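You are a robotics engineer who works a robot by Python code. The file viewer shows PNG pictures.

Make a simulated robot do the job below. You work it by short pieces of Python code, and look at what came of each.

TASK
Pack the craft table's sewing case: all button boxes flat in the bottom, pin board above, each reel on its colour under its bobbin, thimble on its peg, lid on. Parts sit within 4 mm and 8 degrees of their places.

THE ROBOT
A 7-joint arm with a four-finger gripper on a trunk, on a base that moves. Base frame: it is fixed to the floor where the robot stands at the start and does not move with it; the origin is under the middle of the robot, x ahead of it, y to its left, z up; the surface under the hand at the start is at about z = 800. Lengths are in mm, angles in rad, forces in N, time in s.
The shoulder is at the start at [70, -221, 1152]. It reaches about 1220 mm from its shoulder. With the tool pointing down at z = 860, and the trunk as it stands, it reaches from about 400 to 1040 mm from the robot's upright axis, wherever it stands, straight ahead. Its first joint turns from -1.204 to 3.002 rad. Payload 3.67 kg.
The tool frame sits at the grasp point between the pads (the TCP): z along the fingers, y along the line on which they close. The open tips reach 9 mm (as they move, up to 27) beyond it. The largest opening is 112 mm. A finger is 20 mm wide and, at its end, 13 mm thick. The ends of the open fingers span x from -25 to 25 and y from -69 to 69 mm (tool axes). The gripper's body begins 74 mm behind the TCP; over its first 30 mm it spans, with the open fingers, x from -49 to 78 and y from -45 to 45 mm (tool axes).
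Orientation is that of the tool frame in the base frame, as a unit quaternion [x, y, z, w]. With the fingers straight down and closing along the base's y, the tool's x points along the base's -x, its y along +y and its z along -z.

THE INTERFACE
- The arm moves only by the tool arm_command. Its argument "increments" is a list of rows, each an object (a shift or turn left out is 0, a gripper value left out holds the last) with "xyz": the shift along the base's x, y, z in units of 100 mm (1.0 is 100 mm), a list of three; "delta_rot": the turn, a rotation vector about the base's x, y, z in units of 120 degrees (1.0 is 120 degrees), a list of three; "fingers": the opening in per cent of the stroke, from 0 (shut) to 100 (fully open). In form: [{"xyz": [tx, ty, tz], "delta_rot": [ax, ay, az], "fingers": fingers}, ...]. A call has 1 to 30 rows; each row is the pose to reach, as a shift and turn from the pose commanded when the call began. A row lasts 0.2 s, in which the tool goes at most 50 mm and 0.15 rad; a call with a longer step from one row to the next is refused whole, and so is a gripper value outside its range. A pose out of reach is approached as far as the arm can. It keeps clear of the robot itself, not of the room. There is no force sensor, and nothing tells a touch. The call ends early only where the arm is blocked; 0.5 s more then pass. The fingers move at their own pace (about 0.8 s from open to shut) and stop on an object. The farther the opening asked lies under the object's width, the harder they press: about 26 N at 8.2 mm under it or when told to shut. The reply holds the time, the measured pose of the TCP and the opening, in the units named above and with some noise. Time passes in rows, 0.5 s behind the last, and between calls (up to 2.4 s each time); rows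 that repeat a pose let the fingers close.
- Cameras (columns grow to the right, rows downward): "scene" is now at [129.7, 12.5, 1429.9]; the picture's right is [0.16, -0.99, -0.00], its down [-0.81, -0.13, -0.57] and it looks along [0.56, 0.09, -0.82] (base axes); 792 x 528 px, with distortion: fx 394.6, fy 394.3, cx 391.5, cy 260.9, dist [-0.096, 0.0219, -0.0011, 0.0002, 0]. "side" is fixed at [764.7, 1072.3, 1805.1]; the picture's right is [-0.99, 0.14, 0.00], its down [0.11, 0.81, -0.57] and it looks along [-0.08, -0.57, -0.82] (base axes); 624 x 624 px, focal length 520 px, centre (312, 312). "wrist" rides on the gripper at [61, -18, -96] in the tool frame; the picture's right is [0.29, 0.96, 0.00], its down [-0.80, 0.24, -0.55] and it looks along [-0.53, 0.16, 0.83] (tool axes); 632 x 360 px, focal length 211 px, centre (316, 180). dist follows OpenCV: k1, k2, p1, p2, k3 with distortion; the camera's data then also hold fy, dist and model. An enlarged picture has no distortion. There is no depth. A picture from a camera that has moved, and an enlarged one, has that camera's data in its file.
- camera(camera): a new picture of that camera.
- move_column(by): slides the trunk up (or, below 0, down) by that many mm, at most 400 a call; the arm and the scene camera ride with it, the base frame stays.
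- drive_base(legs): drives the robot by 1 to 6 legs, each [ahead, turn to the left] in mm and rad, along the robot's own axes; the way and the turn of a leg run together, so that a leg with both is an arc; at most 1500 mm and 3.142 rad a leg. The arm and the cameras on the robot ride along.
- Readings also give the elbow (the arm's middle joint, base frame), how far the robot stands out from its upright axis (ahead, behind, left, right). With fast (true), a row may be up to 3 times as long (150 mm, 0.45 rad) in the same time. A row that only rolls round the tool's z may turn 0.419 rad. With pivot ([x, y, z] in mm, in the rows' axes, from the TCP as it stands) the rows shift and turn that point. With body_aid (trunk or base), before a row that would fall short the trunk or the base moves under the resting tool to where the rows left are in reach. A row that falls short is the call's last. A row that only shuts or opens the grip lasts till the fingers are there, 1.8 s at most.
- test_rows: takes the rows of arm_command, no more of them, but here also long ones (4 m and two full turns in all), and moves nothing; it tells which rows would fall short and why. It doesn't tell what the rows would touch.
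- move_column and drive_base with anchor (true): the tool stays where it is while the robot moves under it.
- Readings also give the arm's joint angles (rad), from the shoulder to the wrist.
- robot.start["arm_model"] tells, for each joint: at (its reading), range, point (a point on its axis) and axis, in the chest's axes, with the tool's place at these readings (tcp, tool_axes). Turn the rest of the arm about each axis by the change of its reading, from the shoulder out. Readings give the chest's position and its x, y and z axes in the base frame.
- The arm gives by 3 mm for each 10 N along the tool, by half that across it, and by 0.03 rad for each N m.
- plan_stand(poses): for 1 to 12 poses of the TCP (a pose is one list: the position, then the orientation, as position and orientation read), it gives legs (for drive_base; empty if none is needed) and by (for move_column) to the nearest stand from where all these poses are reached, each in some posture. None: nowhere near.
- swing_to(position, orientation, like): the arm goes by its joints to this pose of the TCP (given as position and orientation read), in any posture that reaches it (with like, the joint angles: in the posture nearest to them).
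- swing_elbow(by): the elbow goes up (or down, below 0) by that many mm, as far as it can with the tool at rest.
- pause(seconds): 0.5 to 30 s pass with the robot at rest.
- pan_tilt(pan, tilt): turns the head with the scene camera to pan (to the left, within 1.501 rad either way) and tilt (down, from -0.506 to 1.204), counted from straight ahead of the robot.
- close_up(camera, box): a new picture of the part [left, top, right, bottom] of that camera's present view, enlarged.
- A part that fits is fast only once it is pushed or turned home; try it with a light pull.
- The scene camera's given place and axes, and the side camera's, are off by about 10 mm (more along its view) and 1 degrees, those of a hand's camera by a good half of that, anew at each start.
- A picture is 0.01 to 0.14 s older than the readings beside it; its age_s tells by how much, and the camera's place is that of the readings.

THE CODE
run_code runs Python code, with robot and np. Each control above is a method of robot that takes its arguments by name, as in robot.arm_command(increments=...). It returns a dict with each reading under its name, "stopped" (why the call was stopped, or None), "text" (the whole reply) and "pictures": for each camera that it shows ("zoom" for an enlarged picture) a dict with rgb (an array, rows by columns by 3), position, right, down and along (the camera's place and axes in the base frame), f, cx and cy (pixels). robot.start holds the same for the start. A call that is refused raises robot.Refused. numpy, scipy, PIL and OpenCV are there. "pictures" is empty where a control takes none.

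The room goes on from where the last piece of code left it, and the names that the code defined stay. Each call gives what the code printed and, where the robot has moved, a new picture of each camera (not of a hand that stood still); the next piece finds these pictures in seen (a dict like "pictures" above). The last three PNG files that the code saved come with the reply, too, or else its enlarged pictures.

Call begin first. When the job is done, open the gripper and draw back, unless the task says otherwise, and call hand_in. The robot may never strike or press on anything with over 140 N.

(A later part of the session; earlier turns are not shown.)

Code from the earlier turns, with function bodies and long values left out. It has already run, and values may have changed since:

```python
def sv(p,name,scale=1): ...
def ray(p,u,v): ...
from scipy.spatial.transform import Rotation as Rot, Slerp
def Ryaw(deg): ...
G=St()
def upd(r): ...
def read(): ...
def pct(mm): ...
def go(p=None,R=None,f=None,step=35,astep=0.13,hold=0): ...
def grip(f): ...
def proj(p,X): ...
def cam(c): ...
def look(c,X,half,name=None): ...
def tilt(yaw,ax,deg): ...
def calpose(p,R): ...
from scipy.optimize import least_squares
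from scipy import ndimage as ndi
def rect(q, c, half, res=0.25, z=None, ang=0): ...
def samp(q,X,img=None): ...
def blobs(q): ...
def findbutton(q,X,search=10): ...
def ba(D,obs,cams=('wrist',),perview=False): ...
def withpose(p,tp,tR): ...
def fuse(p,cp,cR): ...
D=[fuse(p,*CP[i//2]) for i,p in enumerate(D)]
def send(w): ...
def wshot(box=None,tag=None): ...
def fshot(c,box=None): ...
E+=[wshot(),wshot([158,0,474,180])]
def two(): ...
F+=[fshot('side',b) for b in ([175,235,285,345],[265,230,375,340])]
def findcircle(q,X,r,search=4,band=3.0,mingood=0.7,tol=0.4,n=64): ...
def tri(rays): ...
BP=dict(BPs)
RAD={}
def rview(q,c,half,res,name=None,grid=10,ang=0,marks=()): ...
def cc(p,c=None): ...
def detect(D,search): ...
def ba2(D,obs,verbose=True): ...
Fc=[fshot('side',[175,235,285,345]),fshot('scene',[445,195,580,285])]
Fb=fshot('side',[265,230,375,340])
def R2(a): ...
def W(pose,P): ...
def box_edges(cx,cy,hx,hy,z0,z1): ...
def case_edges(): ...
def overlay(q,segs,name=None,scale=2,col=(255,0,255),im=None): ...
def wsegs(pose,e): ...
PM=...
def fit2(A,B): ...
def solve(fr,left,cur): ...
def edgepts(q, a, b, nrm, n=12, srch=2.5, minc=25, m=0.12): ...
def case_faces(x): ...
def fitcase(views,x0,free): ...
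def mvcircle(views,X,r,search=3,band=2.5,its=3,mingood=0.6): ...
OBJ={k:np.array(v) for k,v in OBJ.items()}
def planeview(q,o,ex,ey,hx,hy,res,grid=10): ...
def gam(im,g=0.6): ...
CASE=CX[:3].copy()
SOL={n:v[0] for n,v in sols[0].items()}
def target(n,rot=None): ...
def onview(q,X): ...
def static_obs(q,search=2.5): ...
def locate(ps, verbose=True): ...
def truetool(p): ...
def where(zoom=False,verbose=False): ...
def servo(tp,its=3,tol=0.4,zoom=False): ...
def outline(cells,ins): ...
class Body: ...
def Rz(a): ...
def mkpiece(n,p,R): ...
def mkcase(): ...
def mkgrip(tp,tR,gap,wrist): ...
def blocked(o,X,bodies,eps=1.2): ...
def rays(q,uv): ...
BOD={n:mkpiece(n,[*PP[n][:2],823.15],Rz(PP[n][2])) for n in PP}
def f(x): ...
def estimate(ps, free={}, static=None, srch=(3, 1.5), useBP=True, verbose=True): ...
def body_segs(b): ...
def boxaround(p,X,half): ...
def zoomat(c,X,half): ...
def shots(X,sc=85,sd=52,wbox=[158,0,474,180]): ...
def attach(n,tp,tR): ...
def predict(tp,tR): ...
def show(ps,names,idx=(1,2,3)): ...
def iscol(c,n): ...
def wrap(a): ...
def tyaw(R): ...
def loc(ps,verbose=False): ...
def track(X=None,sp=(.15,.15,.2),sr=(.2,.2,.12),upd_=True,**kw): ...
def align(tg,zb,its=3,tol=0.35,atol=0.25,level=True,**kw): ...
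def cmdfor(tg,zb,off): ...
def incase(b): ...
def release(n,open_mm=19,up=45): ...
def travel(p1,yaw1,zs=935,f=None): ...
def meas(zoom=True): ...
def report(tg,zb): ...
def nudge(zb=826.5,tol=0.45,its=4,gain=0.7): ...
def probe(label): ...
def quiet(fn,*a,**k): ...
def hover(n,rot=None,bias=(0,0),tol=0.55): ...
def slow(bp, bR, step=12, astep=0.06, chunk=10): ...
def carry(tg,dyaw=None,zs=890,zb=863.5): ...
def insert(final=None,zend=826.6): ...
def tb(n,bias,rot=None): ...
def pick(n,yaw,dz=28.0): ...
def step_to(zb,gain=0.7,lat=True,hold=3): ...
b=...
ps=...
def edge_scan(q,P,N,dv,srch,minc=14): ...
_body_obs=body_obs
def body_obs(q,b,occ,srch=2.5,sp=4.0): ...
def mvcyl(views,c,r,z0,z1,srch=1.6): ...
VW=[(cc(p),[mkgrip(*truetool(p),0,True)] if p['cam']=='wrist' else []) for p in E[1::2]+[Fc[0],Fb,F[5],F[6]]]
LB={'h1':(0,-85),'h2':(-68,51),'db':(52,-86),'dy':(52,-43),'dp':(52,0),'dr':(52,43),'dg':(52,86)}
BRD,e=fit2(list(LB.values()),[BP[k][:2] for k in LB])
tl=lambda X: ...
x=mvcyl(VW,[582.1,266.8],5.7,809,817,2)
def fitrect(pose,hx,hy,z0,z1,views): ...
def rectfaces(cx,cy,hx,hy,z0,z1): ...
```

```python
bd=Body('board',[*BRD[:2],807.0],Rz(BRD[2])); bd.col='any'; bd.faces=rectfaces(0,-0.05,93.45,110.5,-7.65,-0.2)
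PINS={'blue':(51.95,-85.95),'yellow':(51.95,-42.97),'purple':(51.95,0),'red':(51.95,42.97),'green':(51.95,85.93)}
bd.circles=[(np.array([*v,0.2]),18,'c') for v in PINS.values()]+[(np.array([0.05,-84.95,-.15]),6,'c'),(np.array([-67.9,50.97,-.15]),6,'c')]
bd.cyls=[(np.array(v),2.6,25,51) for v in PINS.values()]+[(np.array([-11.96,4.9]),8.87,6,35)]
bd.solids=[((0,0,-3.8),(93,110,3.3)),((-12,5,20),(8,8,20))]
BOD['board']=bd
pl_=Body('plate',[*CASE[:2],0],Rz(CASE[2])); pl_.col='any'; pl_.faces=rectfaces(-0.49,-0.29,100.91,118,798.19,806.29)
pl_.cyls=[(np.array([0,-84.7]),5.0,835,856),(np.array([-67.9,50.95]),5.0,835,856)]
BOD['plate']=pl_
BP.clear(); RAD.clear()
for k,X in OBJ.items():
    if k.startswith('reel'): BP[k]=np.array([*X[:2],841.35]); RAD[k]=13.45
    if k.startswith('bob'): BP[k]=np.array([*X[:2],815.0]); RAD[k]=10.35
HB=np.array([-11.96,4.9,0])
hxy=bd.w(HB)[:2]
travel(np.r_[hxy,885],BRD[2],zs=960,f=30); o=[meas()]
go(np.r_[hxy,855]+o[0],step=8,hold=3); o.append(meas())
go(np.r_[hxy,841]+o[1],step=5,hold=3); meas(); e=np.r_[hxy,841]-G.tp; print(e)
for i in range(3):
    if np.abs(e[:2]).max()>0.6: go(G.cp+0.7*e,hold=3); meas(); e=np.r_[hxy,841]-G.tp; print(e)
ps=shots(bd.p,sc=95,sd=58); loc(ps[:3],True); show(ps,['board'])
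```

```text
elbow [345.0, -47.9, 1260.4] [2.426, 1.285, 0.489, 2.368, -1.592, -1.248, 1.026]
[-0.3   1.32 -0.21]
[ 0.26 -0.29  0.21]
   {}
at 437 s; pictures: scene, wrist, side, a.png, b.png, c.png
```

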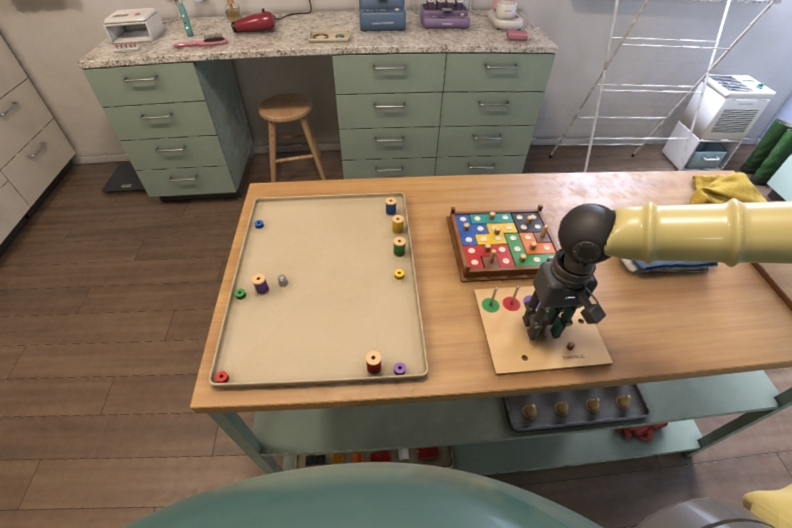

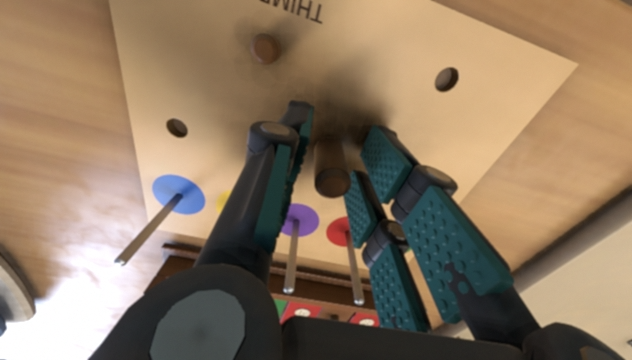

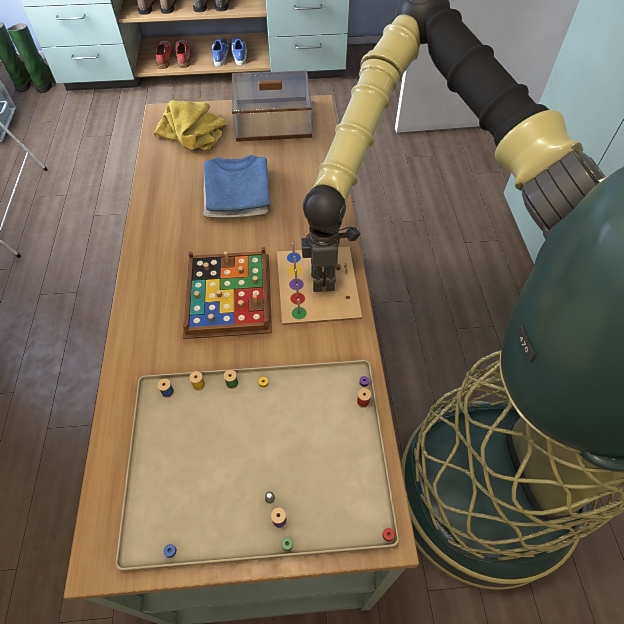

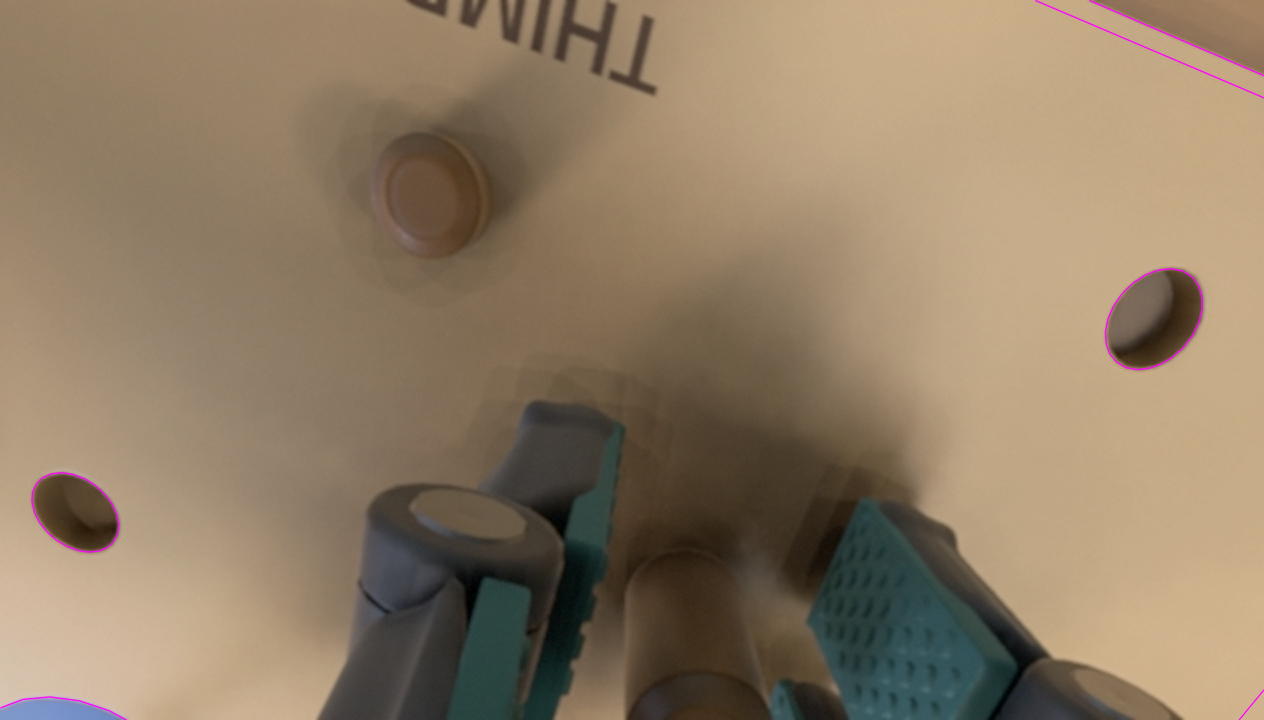

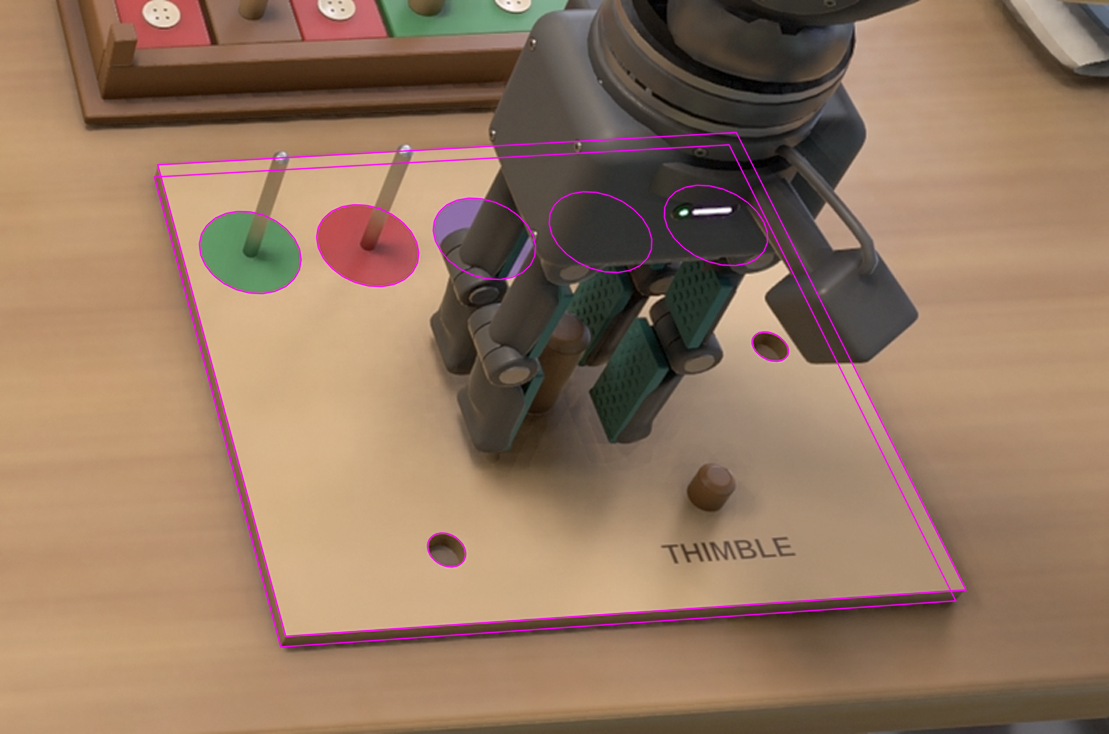

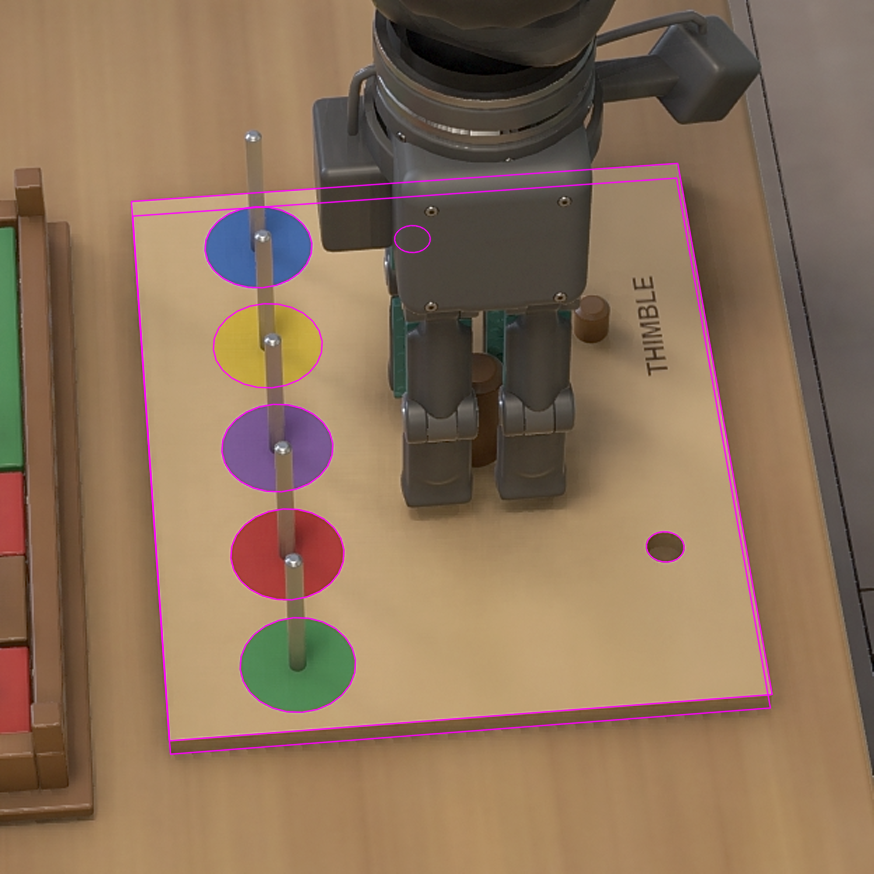

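```python
attach('board',*truetool(ps[0])); print(G.hp)
grip(0); print('gap',G.gap)
go(G.cp+[0,0,8],step=2,hold=3); print('gap',G.gap)
ps=track(sp=(.7,.7,.7),sr=(1,1,1),sc=95,sd=58)
upd(robot.pause(seconds=4)); G.vid+=1
ps=track(sp=(.7,.7,.7),sr=(1,1,1),sc=95,sd=58)
show(ps,['board'],idx=(2,3))
```

```text
[-12.28  -5.18  33.78]
gap 14.4
gap 14.4
   board [638.2  302.91 816.03] yaw -3.00 tilt [ 0.07 -0.07] moved [-0.46  0.73  0.19] sd [0.04 0.13 0.16] [0.05 0.06 0.03]
   {'wr:board': ((68, 4), 0.01), 'sc:board': ((173, 3), 0.06), 'si:board': ((236, 6), 0.01)}
   in hand [-12.08  -4.87  33.57] relyaw -0.18 tool [626.45 308.33 849.64] cmd-true [-0.35 -1.32 -0.46] gap 14.4
   board [638.59 303.29 815.67] yaw -2.99 tilt [ 0.09 -0.08] moved [-0.16  0.59 -0.07] sd [0.04 0.13 0.17] [0.05 0.06 0.03]
   {'wr:board': ((68, 4), 0.0), 'sc:board': ((172, 3), 0.03), 'si:board': ((235, 6), 0.05)}
   in hand [-12.09  -4.87  33.58] relyaw -0.18 tool [626.83 308.72 849.28] cmd-true [-0.73 -1.7  -0.1 ] gap 14.4
at 443 s; pictures: scene, wrist, side, a.png, b.png
```

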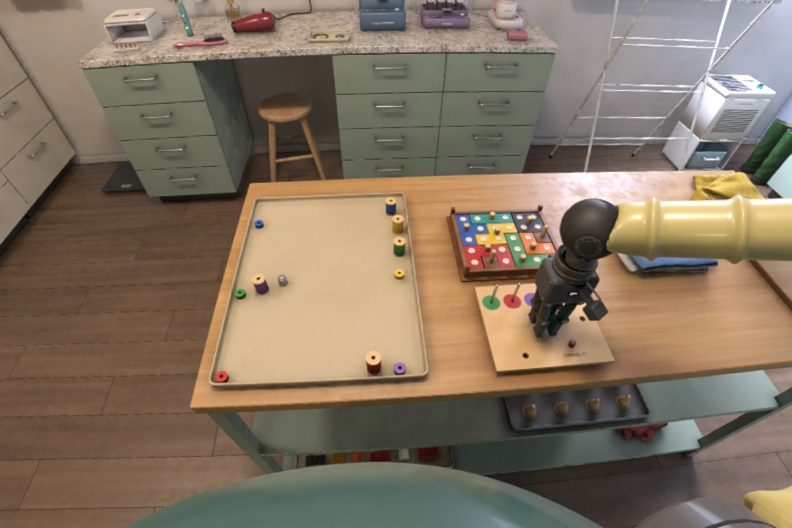

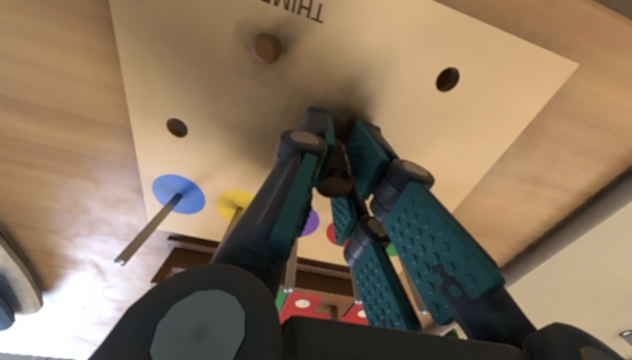

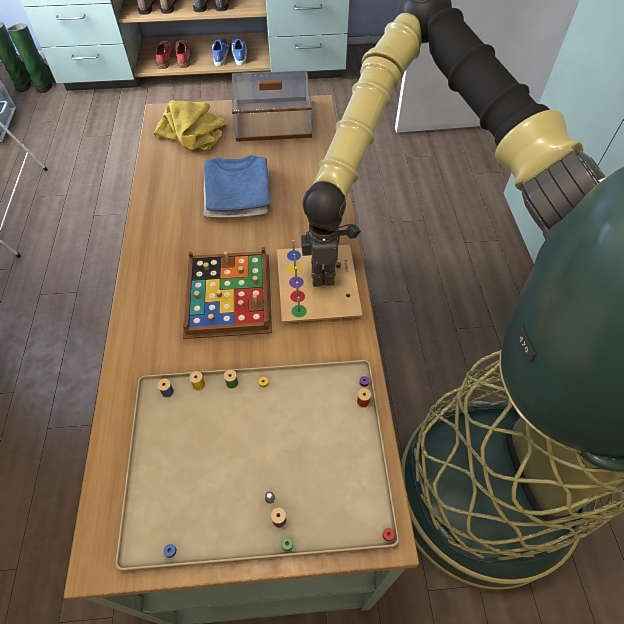

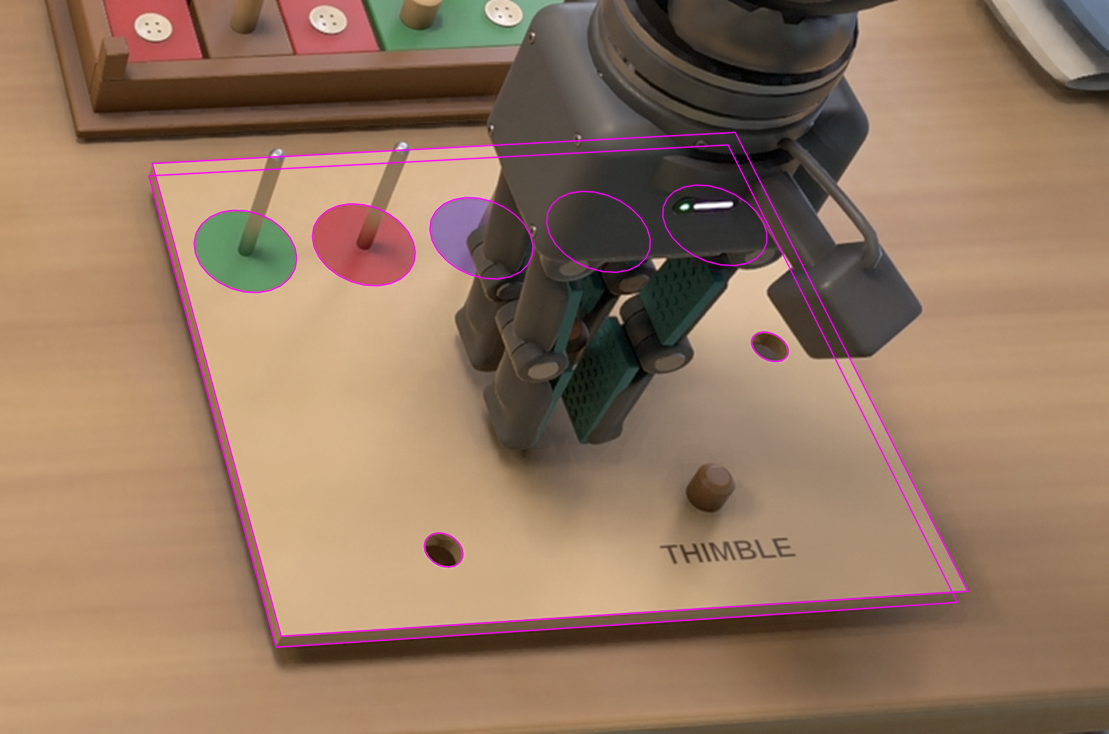

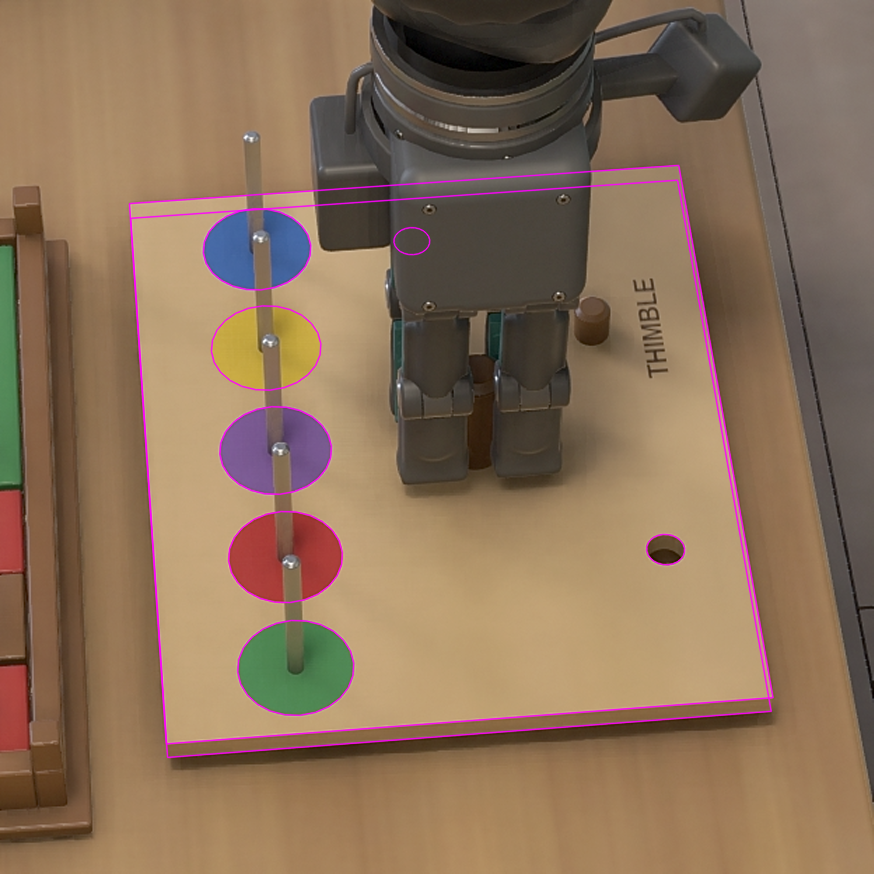

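```python
_shots=shots
def shots(X,sc=85,sd=52,wbox=[158,0,474,180]):
    if G.held=='board': sc,sd=95,60
    return _shots(X,sc,sd,wbox)
G.tg=np.array([857.0,304.72,CASE[2]])
carry(G.tg,zs=882,zb=874)
track(sp=(.4,.4,.4),sr=(.4,.4,.4)); report(G.tg,874)
for i in range(6):
    w,e=step_to(870.5)
    if w<0.55: break
print(G.log); show(G.ps,['board'])
```

```text
gaps [14.4]
gaps [14.4, 14.4]
gaps [14.4]
elbow [495.7, 45.3, 1333.0] [2.194, 0.932, 0.672, 1.869, -1.311, -1.122, 0.785]
   board [856.65 305.25 874.38] yaw -3.49 tilt [-0.15 -0.18] moved [-0.12 -0.03  0.1 ] sd [0.05 0.11 0.14] [0.06 0.06 0.03]
   {'wr:board': ((58, 4), 0.01), 'sc:board': ((183, 4), 0.09), 'si:board': ((208, 5), 0.05)}
   in hand [-12.06  -4.9   33.54] relyaw -0.18 tool [844.88 310.77 907.93] cmd-true [ 0.36 -0.46 -0.34] gap 14.4
 ERR [ 0.35 -0.53 -0.38] yaw -0.10 tilt [-0.15 -0.18] worst corner 0.69
 ERR [-0.24 -0.39  0.13] yaw -0.09 tilt [-0.18 -0.23] worst corner 0.58
 ERR [-0.17  0.25  0.31] yaw -0.10 tilt [-0.1  -0.16] worst corner 0.39
   board [857.17 304.47 870.19] yaw -3.48 tilt [-0.1  -0.16] moved [ 0.65  0.1  -0.09] sd [0.05 0.11 0.15] [0.06 0.06 0.04]
   {'wr:board': ((55, 4), 0.0), 'sc:board': ((183, 4), 0.09), 'si:board': ((207, 5), 0.05)}
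   in hand [-12.09  -4.94  33.59] relyaw -0.16 tool [845.37 310.06 903.79] cmd-true [-0.05 -0.37  0.01] gap 14.4
at 456 s; pictures: scene, wrist, side, a.png, b.png, c.png
```

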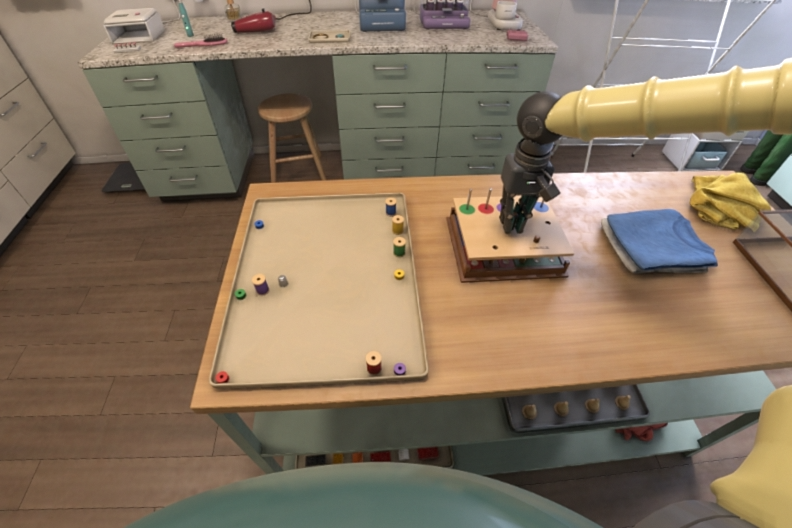

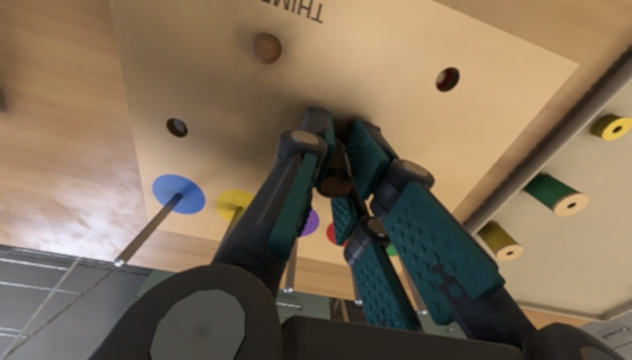

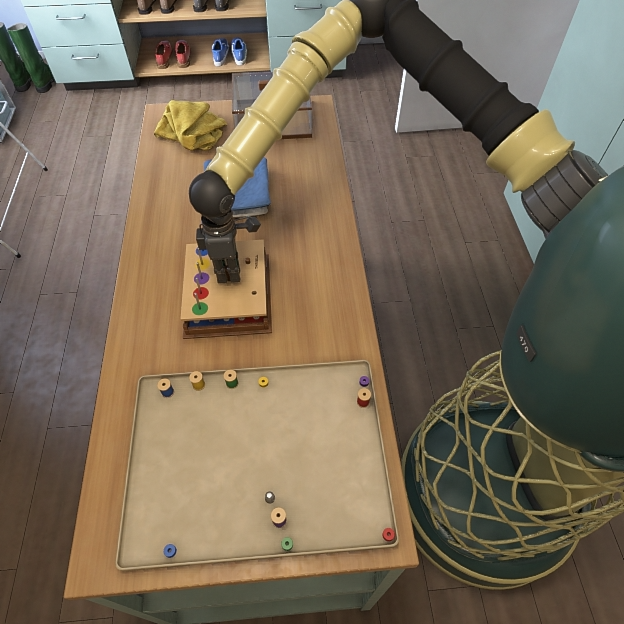

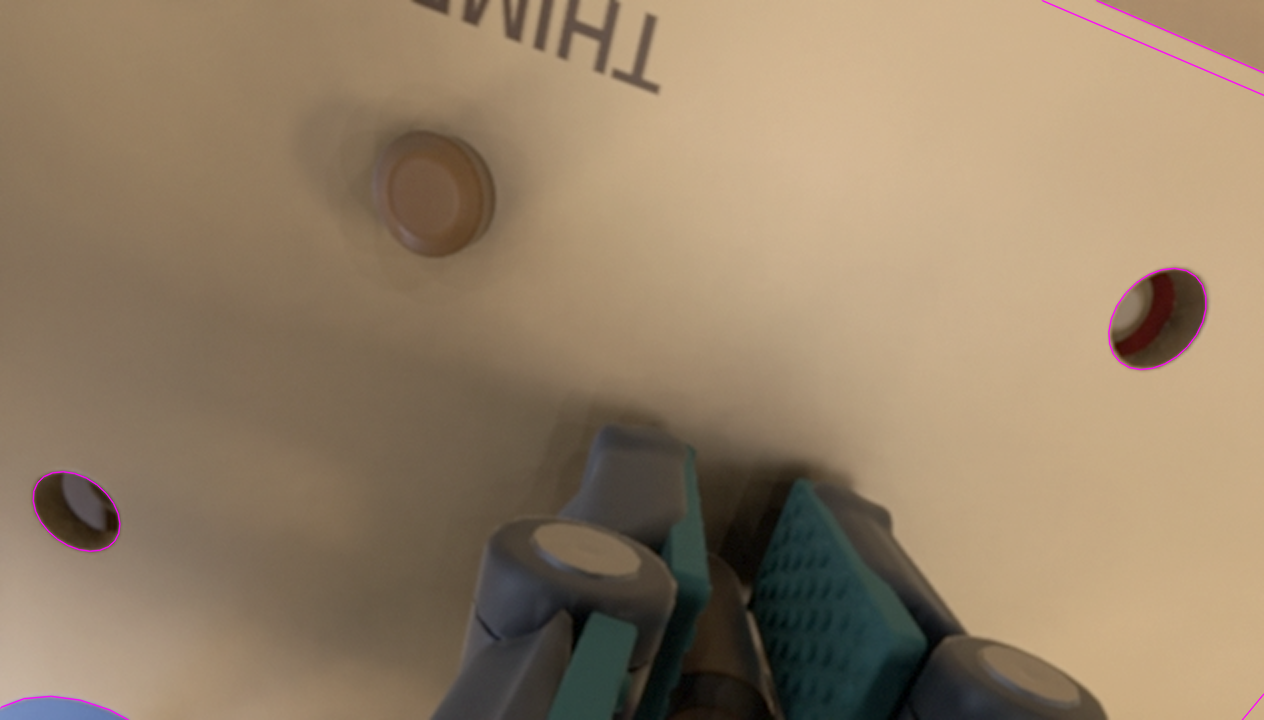

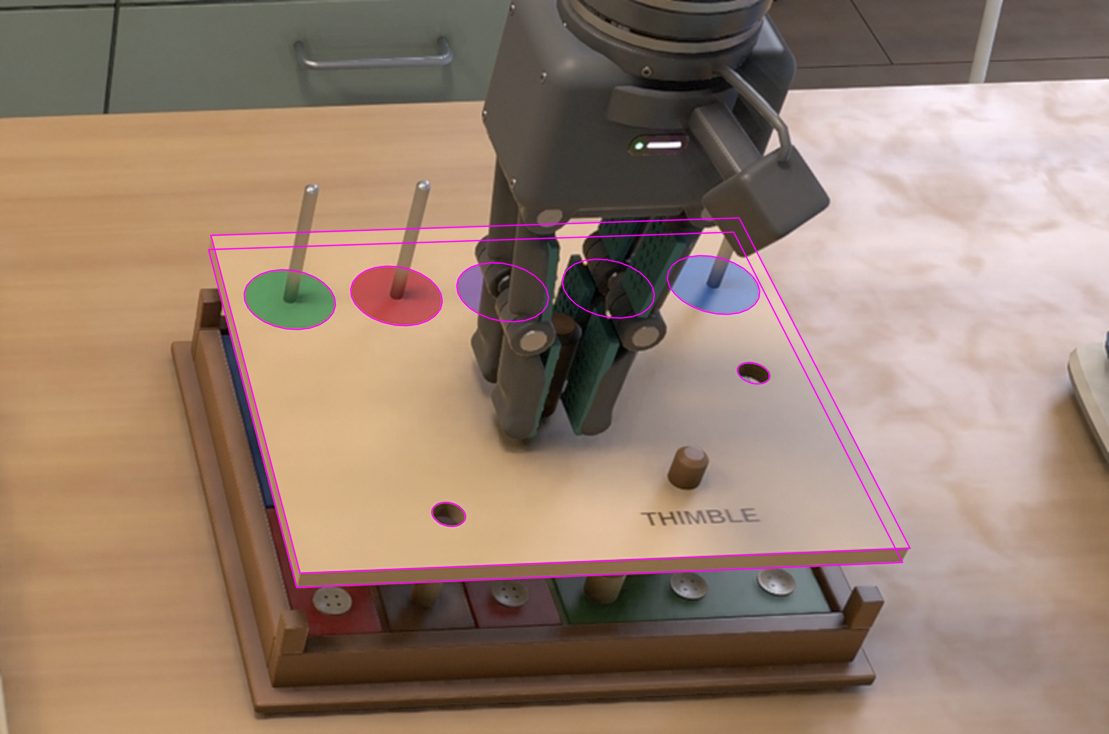

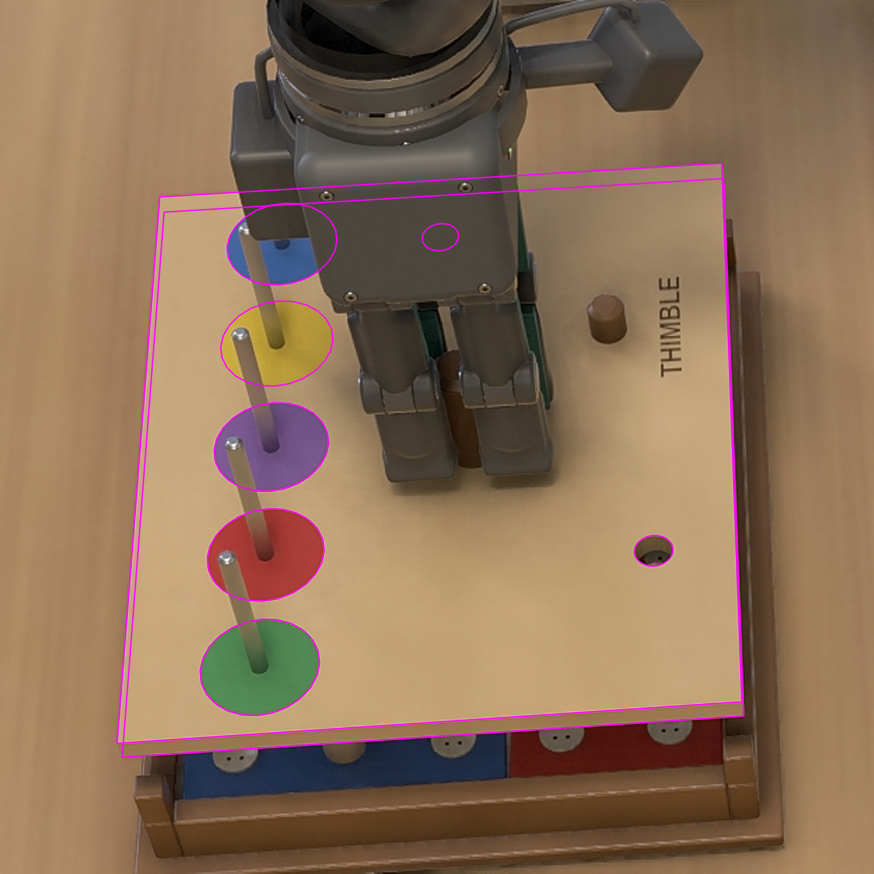

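```python
G.ok=True
for zb in (866,862,856,850.3):
    w,e=step_to(zb,0.5)
    if abs(e[2])>1.5 or np.abs(bd.tilt()).max()>0.7: G.ok=False; print('CAUGHT?'); break
print(G.log); show(G.ps,['board'])
```

```text
ERR [ 0.79  0.12 -0.99] yaw -0.09 tilt [-0.18 -0.2 ] worst corner 0.93
 ERR [0.44 0.53 0.04] yaw 0.37 tilt [-0.11 -0.32] worst corner 1.12
 ERR [0.02 0.26 0.33] yaw -0.11 tilt [ 0.07 -0.33] worst corner 0.40
 ERR [-0.94 -0.6   0.23] yaw -0.01 tilt [ 0.04 -0.13] worst corner 0.92
   board [857.94 305.32 850.07] yaw -3.57 tilt [ 0.04 -0.13] moved [-0.    0.47  0.08] sd [0.05 0.11 0.16] [0.06 0.06 0.04]
   {'wr:board': ((57, 0), 0.04), 'sc:board': ((188, 2), 0.08), 'si:board': ((206, 4), 0.08)}
   in hand [-12.15  -5.1   33.62] relyaw -0.17 tool [846.15 311.06 883.71] cmd-true [-0.29 -0.79 -0.42] gap 14.4
at 462 s; pictures: scene, wrist, side, a.png, b.png, c.png
```

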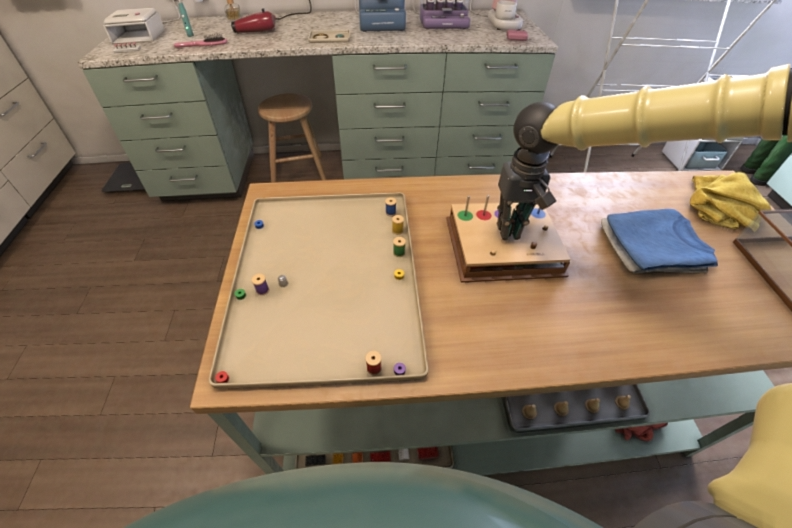

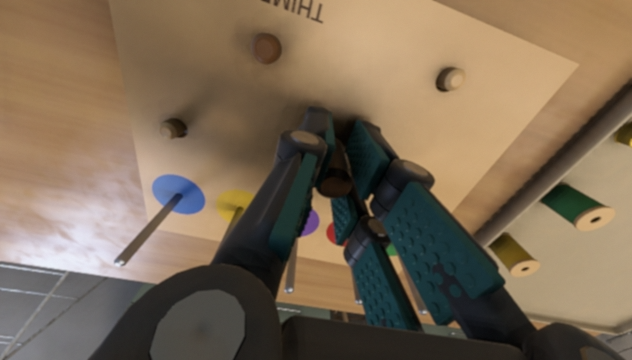

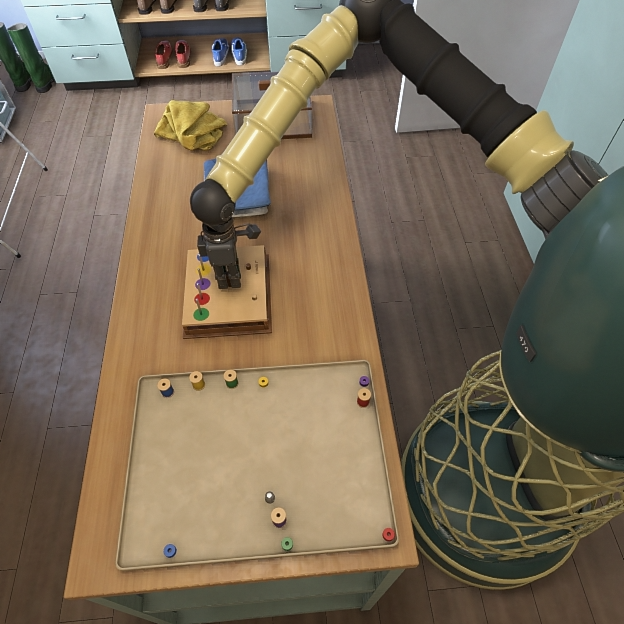

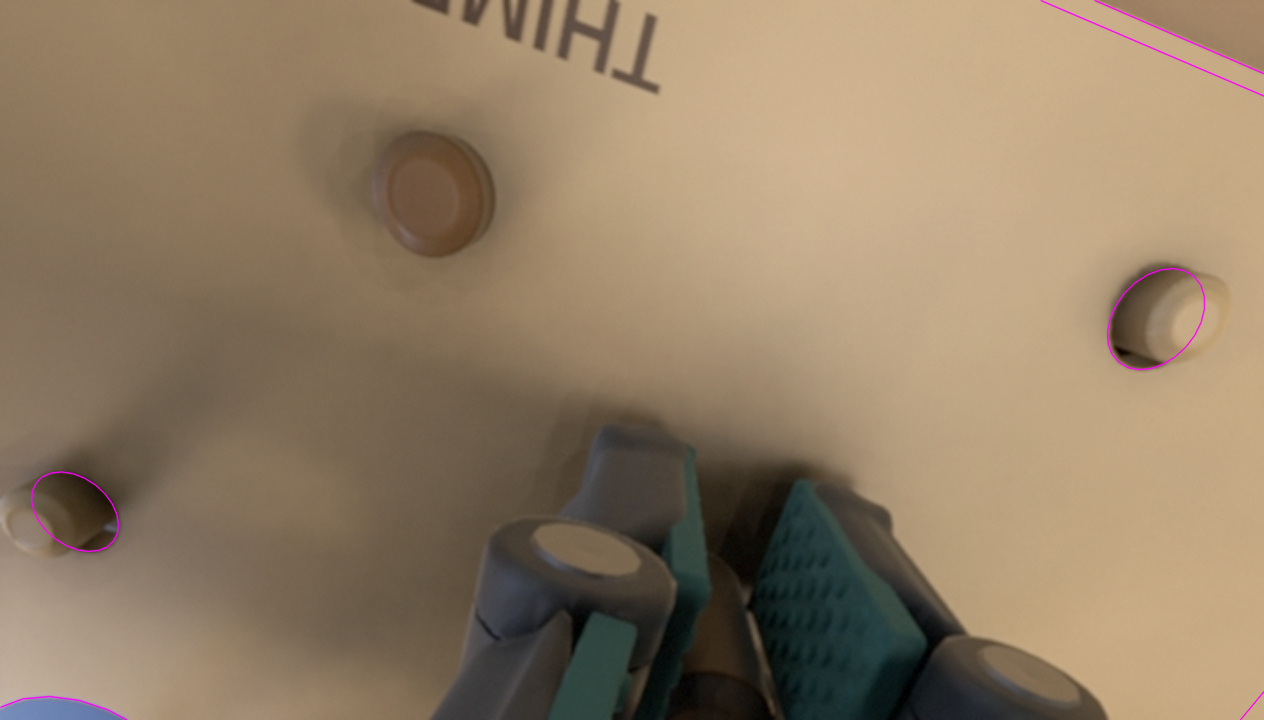

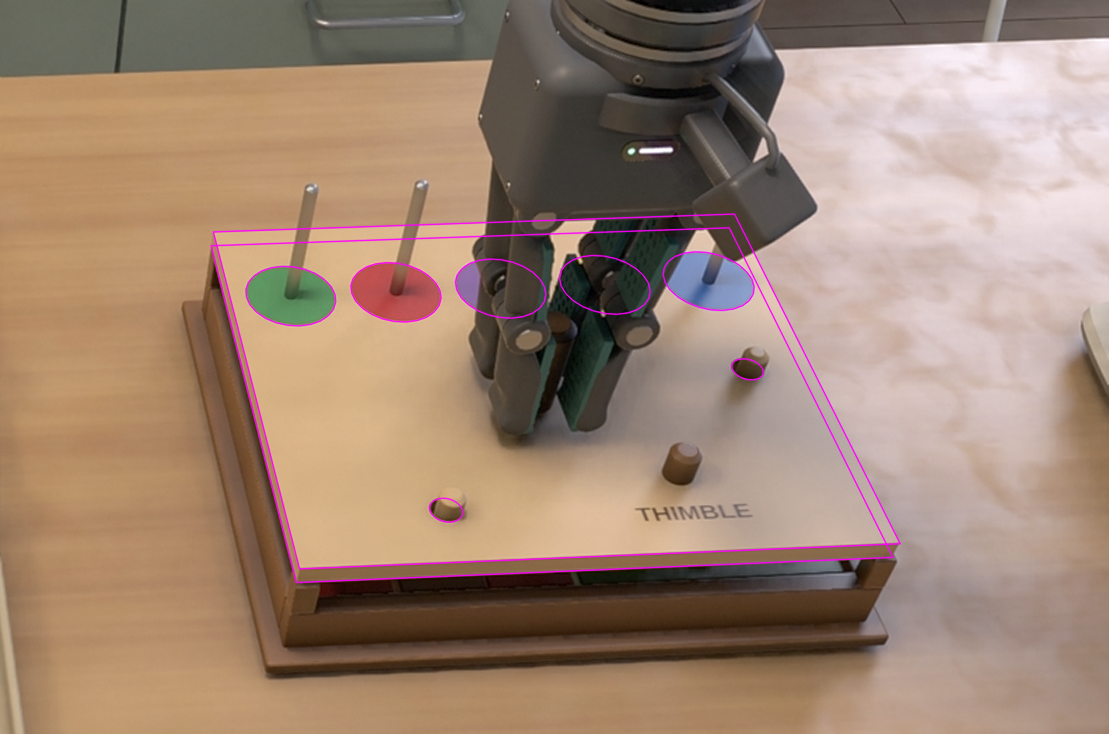

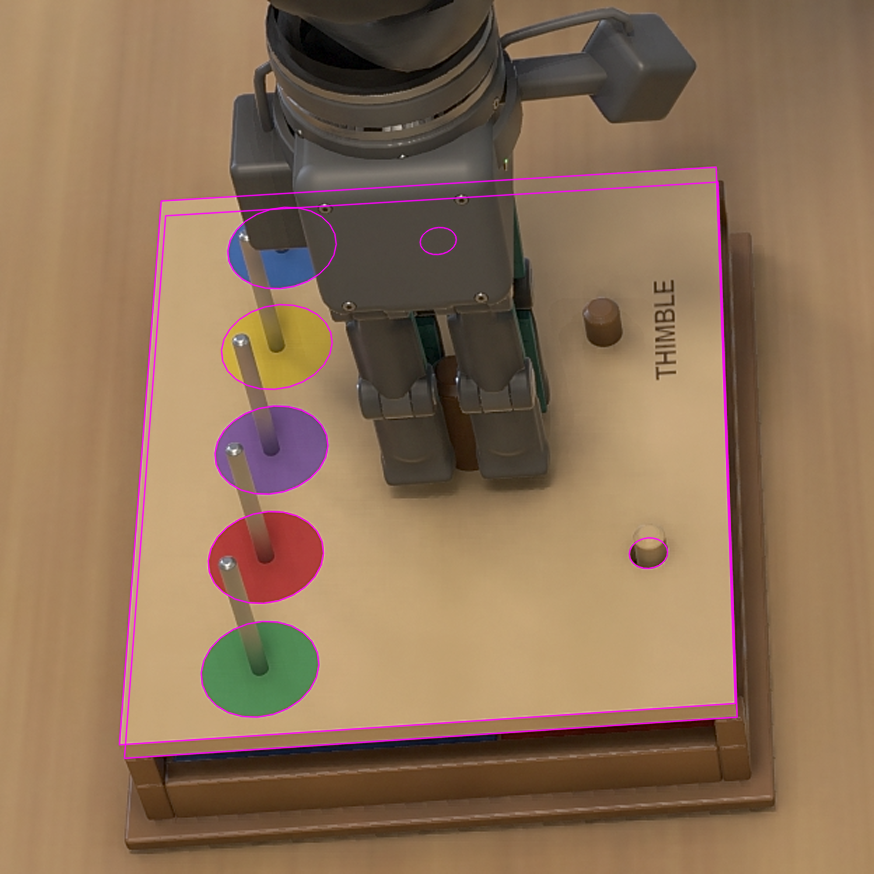

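```python
for i in range(4):
    w,e=step_to(849.9,0.6)
    if w<0.5: break
grip(30); G.held=None
go(G.cp+[0,0,20],step=6); go(G.cp+[0,0,50],step=15,hold=3)
ps=shots(bd.p,sc=95,sd=60); estimate(ps,{'board':((1,1,1),(.3,.3,.5))}); print(incase(bd)); show(ps,['board','plate'],idx=(2,3))
```

```text
ERR [ 0.28  0.12 -0.44] yaw -0.13 tilt [-0.01 -0.11] worst corner 0.52
 ERR [-0.59 -0.43  0.16] yaw -0.05 tilt [-0.04 -0.  ] worst corner 0.66
 ERR [ 0.73  0.31 -0.16] yaw -0.13 tilt [-0.07 -0.04] worst corner 0.95
 ERR [-0.49 -0.55  0.07] yaw 0.08 tilt [0.02 0.05] worst corner 0.70
   board [857.53 305.35 849.93] yaw -3.75 tilt [-0.04  0.05] moved [0.04 0.09 0.1 ] sd [0.05 0.11 0.15] [0.05 0.06 0.04]
   {'wr:board': ((154, 0), 0.07), 'sc:board': ((227, 4), 0.08), 'si:board': ((273, 4), 0.07)}
[  0.48   0.8  849.93  -0.16]
at 470 s; pictures: scene, wrist, side, a.png, b.png
```

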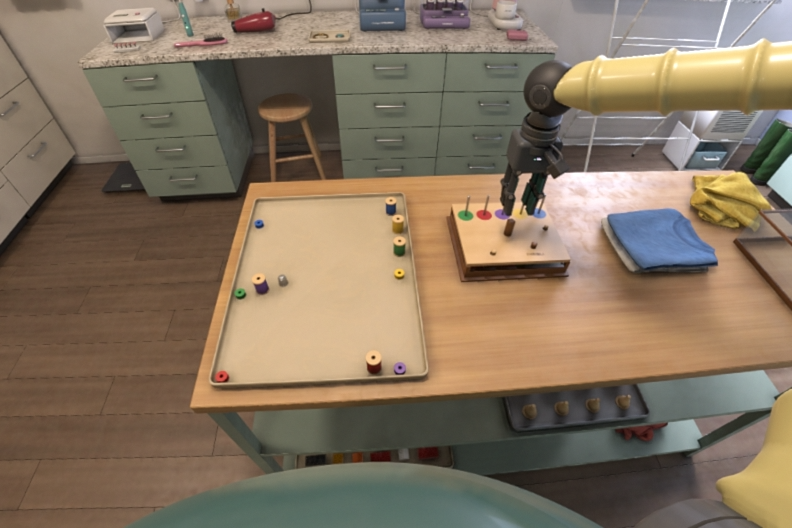

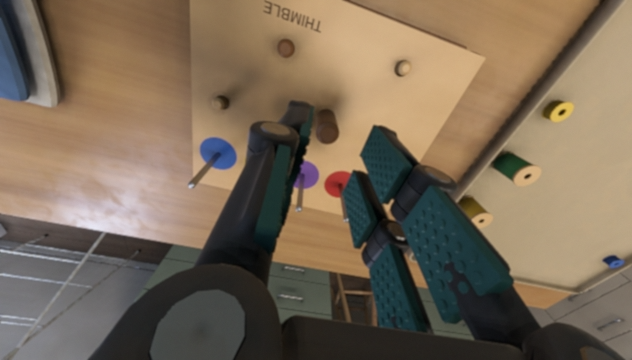

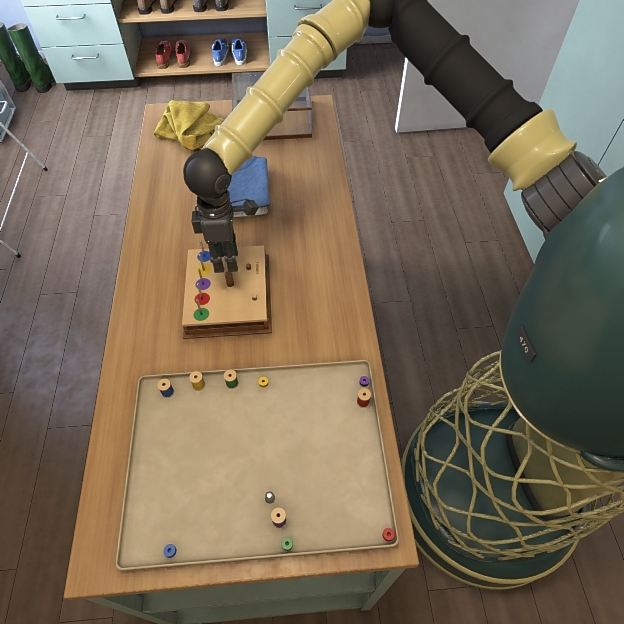

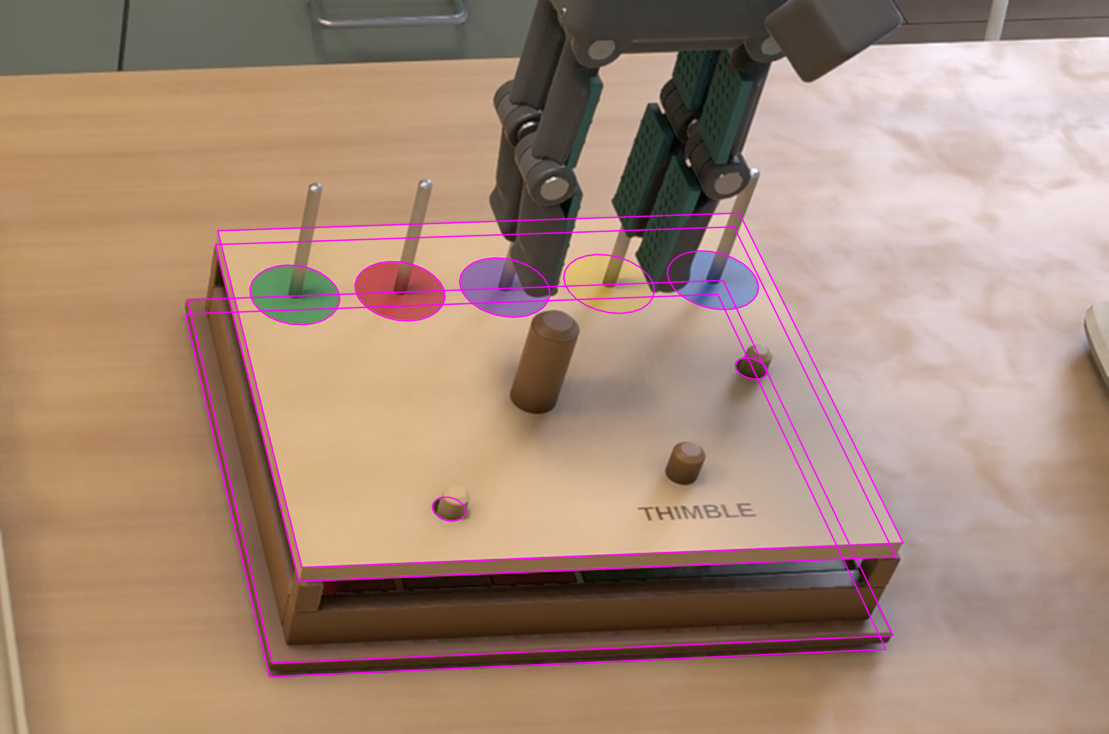

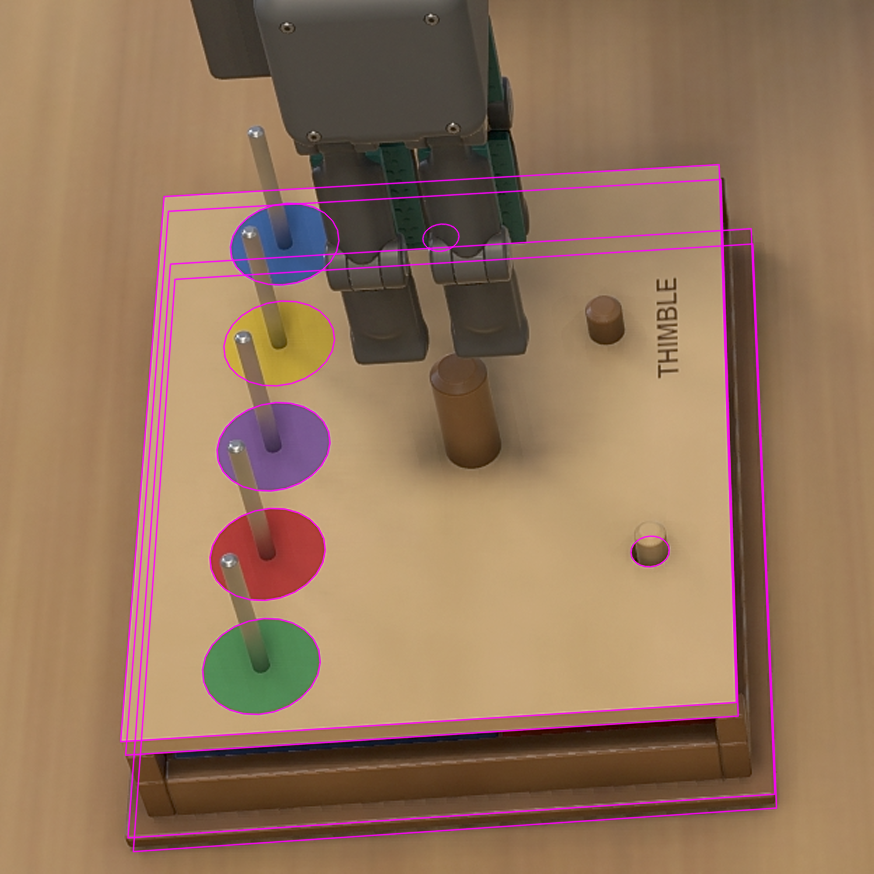

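```python
PIECES={n:BOD.pop(n) for n in list(PM)}; CASEB=BOD.pop('case')
bd.R=Rz(bd.yaw()); bd.circles=bd.circles[:5]; BOD['plate'].cyls=[]
BOD['plate'].solids=[((0,0,824),(93,110,17))]
_body_obs2=body_obs
def body_obs(q,b,occ,srch=2.5,sp=4.0):
    Eo,Co=_body_obs2(q,b,occ,srch,sp); o=q['position']; H,W_=q['rgb'].shape[:2]
    for ai,(z,r,mode) in enumerate(getattr(b,'arcs',[])):
        ol=b.R.inv().apply(o-b.p); a0=np.arctan2(ol[1],ol[0])+(np.pi if mode=='top' else 0); L=np.linalg.norm(ol[:2])
        if mode=='bot' and L<r+15: continue
        oth=[x for x in occ if x is not b]
        for k,da in enumerate(np.radians(np.linspace(-75,75,21) if mode=='top' else np.linspace(-60,60,17))):
            n=np.array([np.cos(a0+da),np.sin(a0+da),0]); t=np.array([-n[1],n[0],0]); c=n*r+[0,0,z]; P=b.w(c); N=b.R.apply(n)
            if (P-o)@q['along']<25: continue
            u,v=proj(q,P)[0]
            if not(8<u<W_-8 and 8<v<H-8) or blocked(o,np.array([P+N*1.5,P-N*1.2]),oth,0.5).any(): continue
            for i,s_ in edge_scan(q,P[None],N,b.R.apply(t)*0.5,min(srch,1.5)):
                Eo.append((proj(q,P+s_*N)[0],c-t*2,c+t*2,('arc',ai,k//6)))
    return Eo,Co
def mkround(k,p):
    b=Body(k,p,Rot.identity()); d=RD_[k.split()[0]]
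    b.arcs=[(d['zt'],d['rt'],'top'),(d['zb'],d['rb'],'bot')]
    b.cyls=[(np.zeros(2),d['rc'],d['zb']+5,-5)] if 'rc' in d else []
    b.circles=[(np.zeros(3),3.5,'c')] if k!='thimble' else []
    r=d['rb']*0.75; b.solids=[((0,0,d['zb']/2),(r,r,-d['zb']/2))]
    return b
RD_={'reel':dict(zt=-0.2,rt=13.45,zb=-37.5,rb=13.45,rc=12.8),'bob':dict(zt=-0.2,rt=10.4,zb=-11.3,rb=10.4)}
OLD=[(cc(p),[mkgrip(*truetool(p),0,True)] if p['cam']=='wrist' else []) for p in D[1::2]+F]
for k in OBJ:
    if k.startswith('reel'): print(k,mvcyl(OLD,OBJ[k][:2],12.8,809,836))
for kind in ('reel','bob'):
    O=[]
    for k in OBJ:
        if k.startswith(kind):
            b=mkround(k,OBJ[k]); b.cyls=[]
            for q,occ in OLD:
                for uv,a,c,key in body_obs(q,b,occ,1.5)[0]: o,d=ray(q,*uv); O.append((key[1],o-b.p,d))
    for ai in (0,1):
        o=np.array([x[1] for x in O if x[0]==ai]); d=np.array([x[2] for x in O if x[0]==ai])
        s=least_squares(lambda x:np.linalg.norm((o+d*((x[0]-o[:,2])/d[:,2])[:,None])[:,:2],axis=1)-x[1],b.arcs[ai][:2],loss='cauchy',f_scale=0.15)
        print(kind,ai,s.x,len(o),np.median(np.abs(s.fun)))
t1=zoomat('scene',OBJ['bob red'],30); t2=zoomat('side',OBJ['bob red'],25)
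sv(t1,'a.png',1.2); sv(t2,'b.png',1.2)
```

```text
reel blue (array([996.9 , 547.85,  12.61]), 78, 0.1)
reel yellow (array([931.28, 539.79,  12.72]), 91, 0.09)
reel green (array([860.28, 546.26,  12.64]), 118, 0.1)
reel red (array([590.85, 628.67,  12.69]), 66, 0.08)
reel purple (array([789.57, 839.5 ,  12.63]), 162, 0.1)
reel 0 [ 0.49 13.05] 445 0.08343858383055291
reel 1 [-36.78  13.64] 458 0.14288019533480867
bob 0 [-0.08 10.38] 503 0.12440677301935565
bob 1 [-10.98  10.18] 434 0.21881436199089688
at 470 s; pictures: a.png, b.png
```

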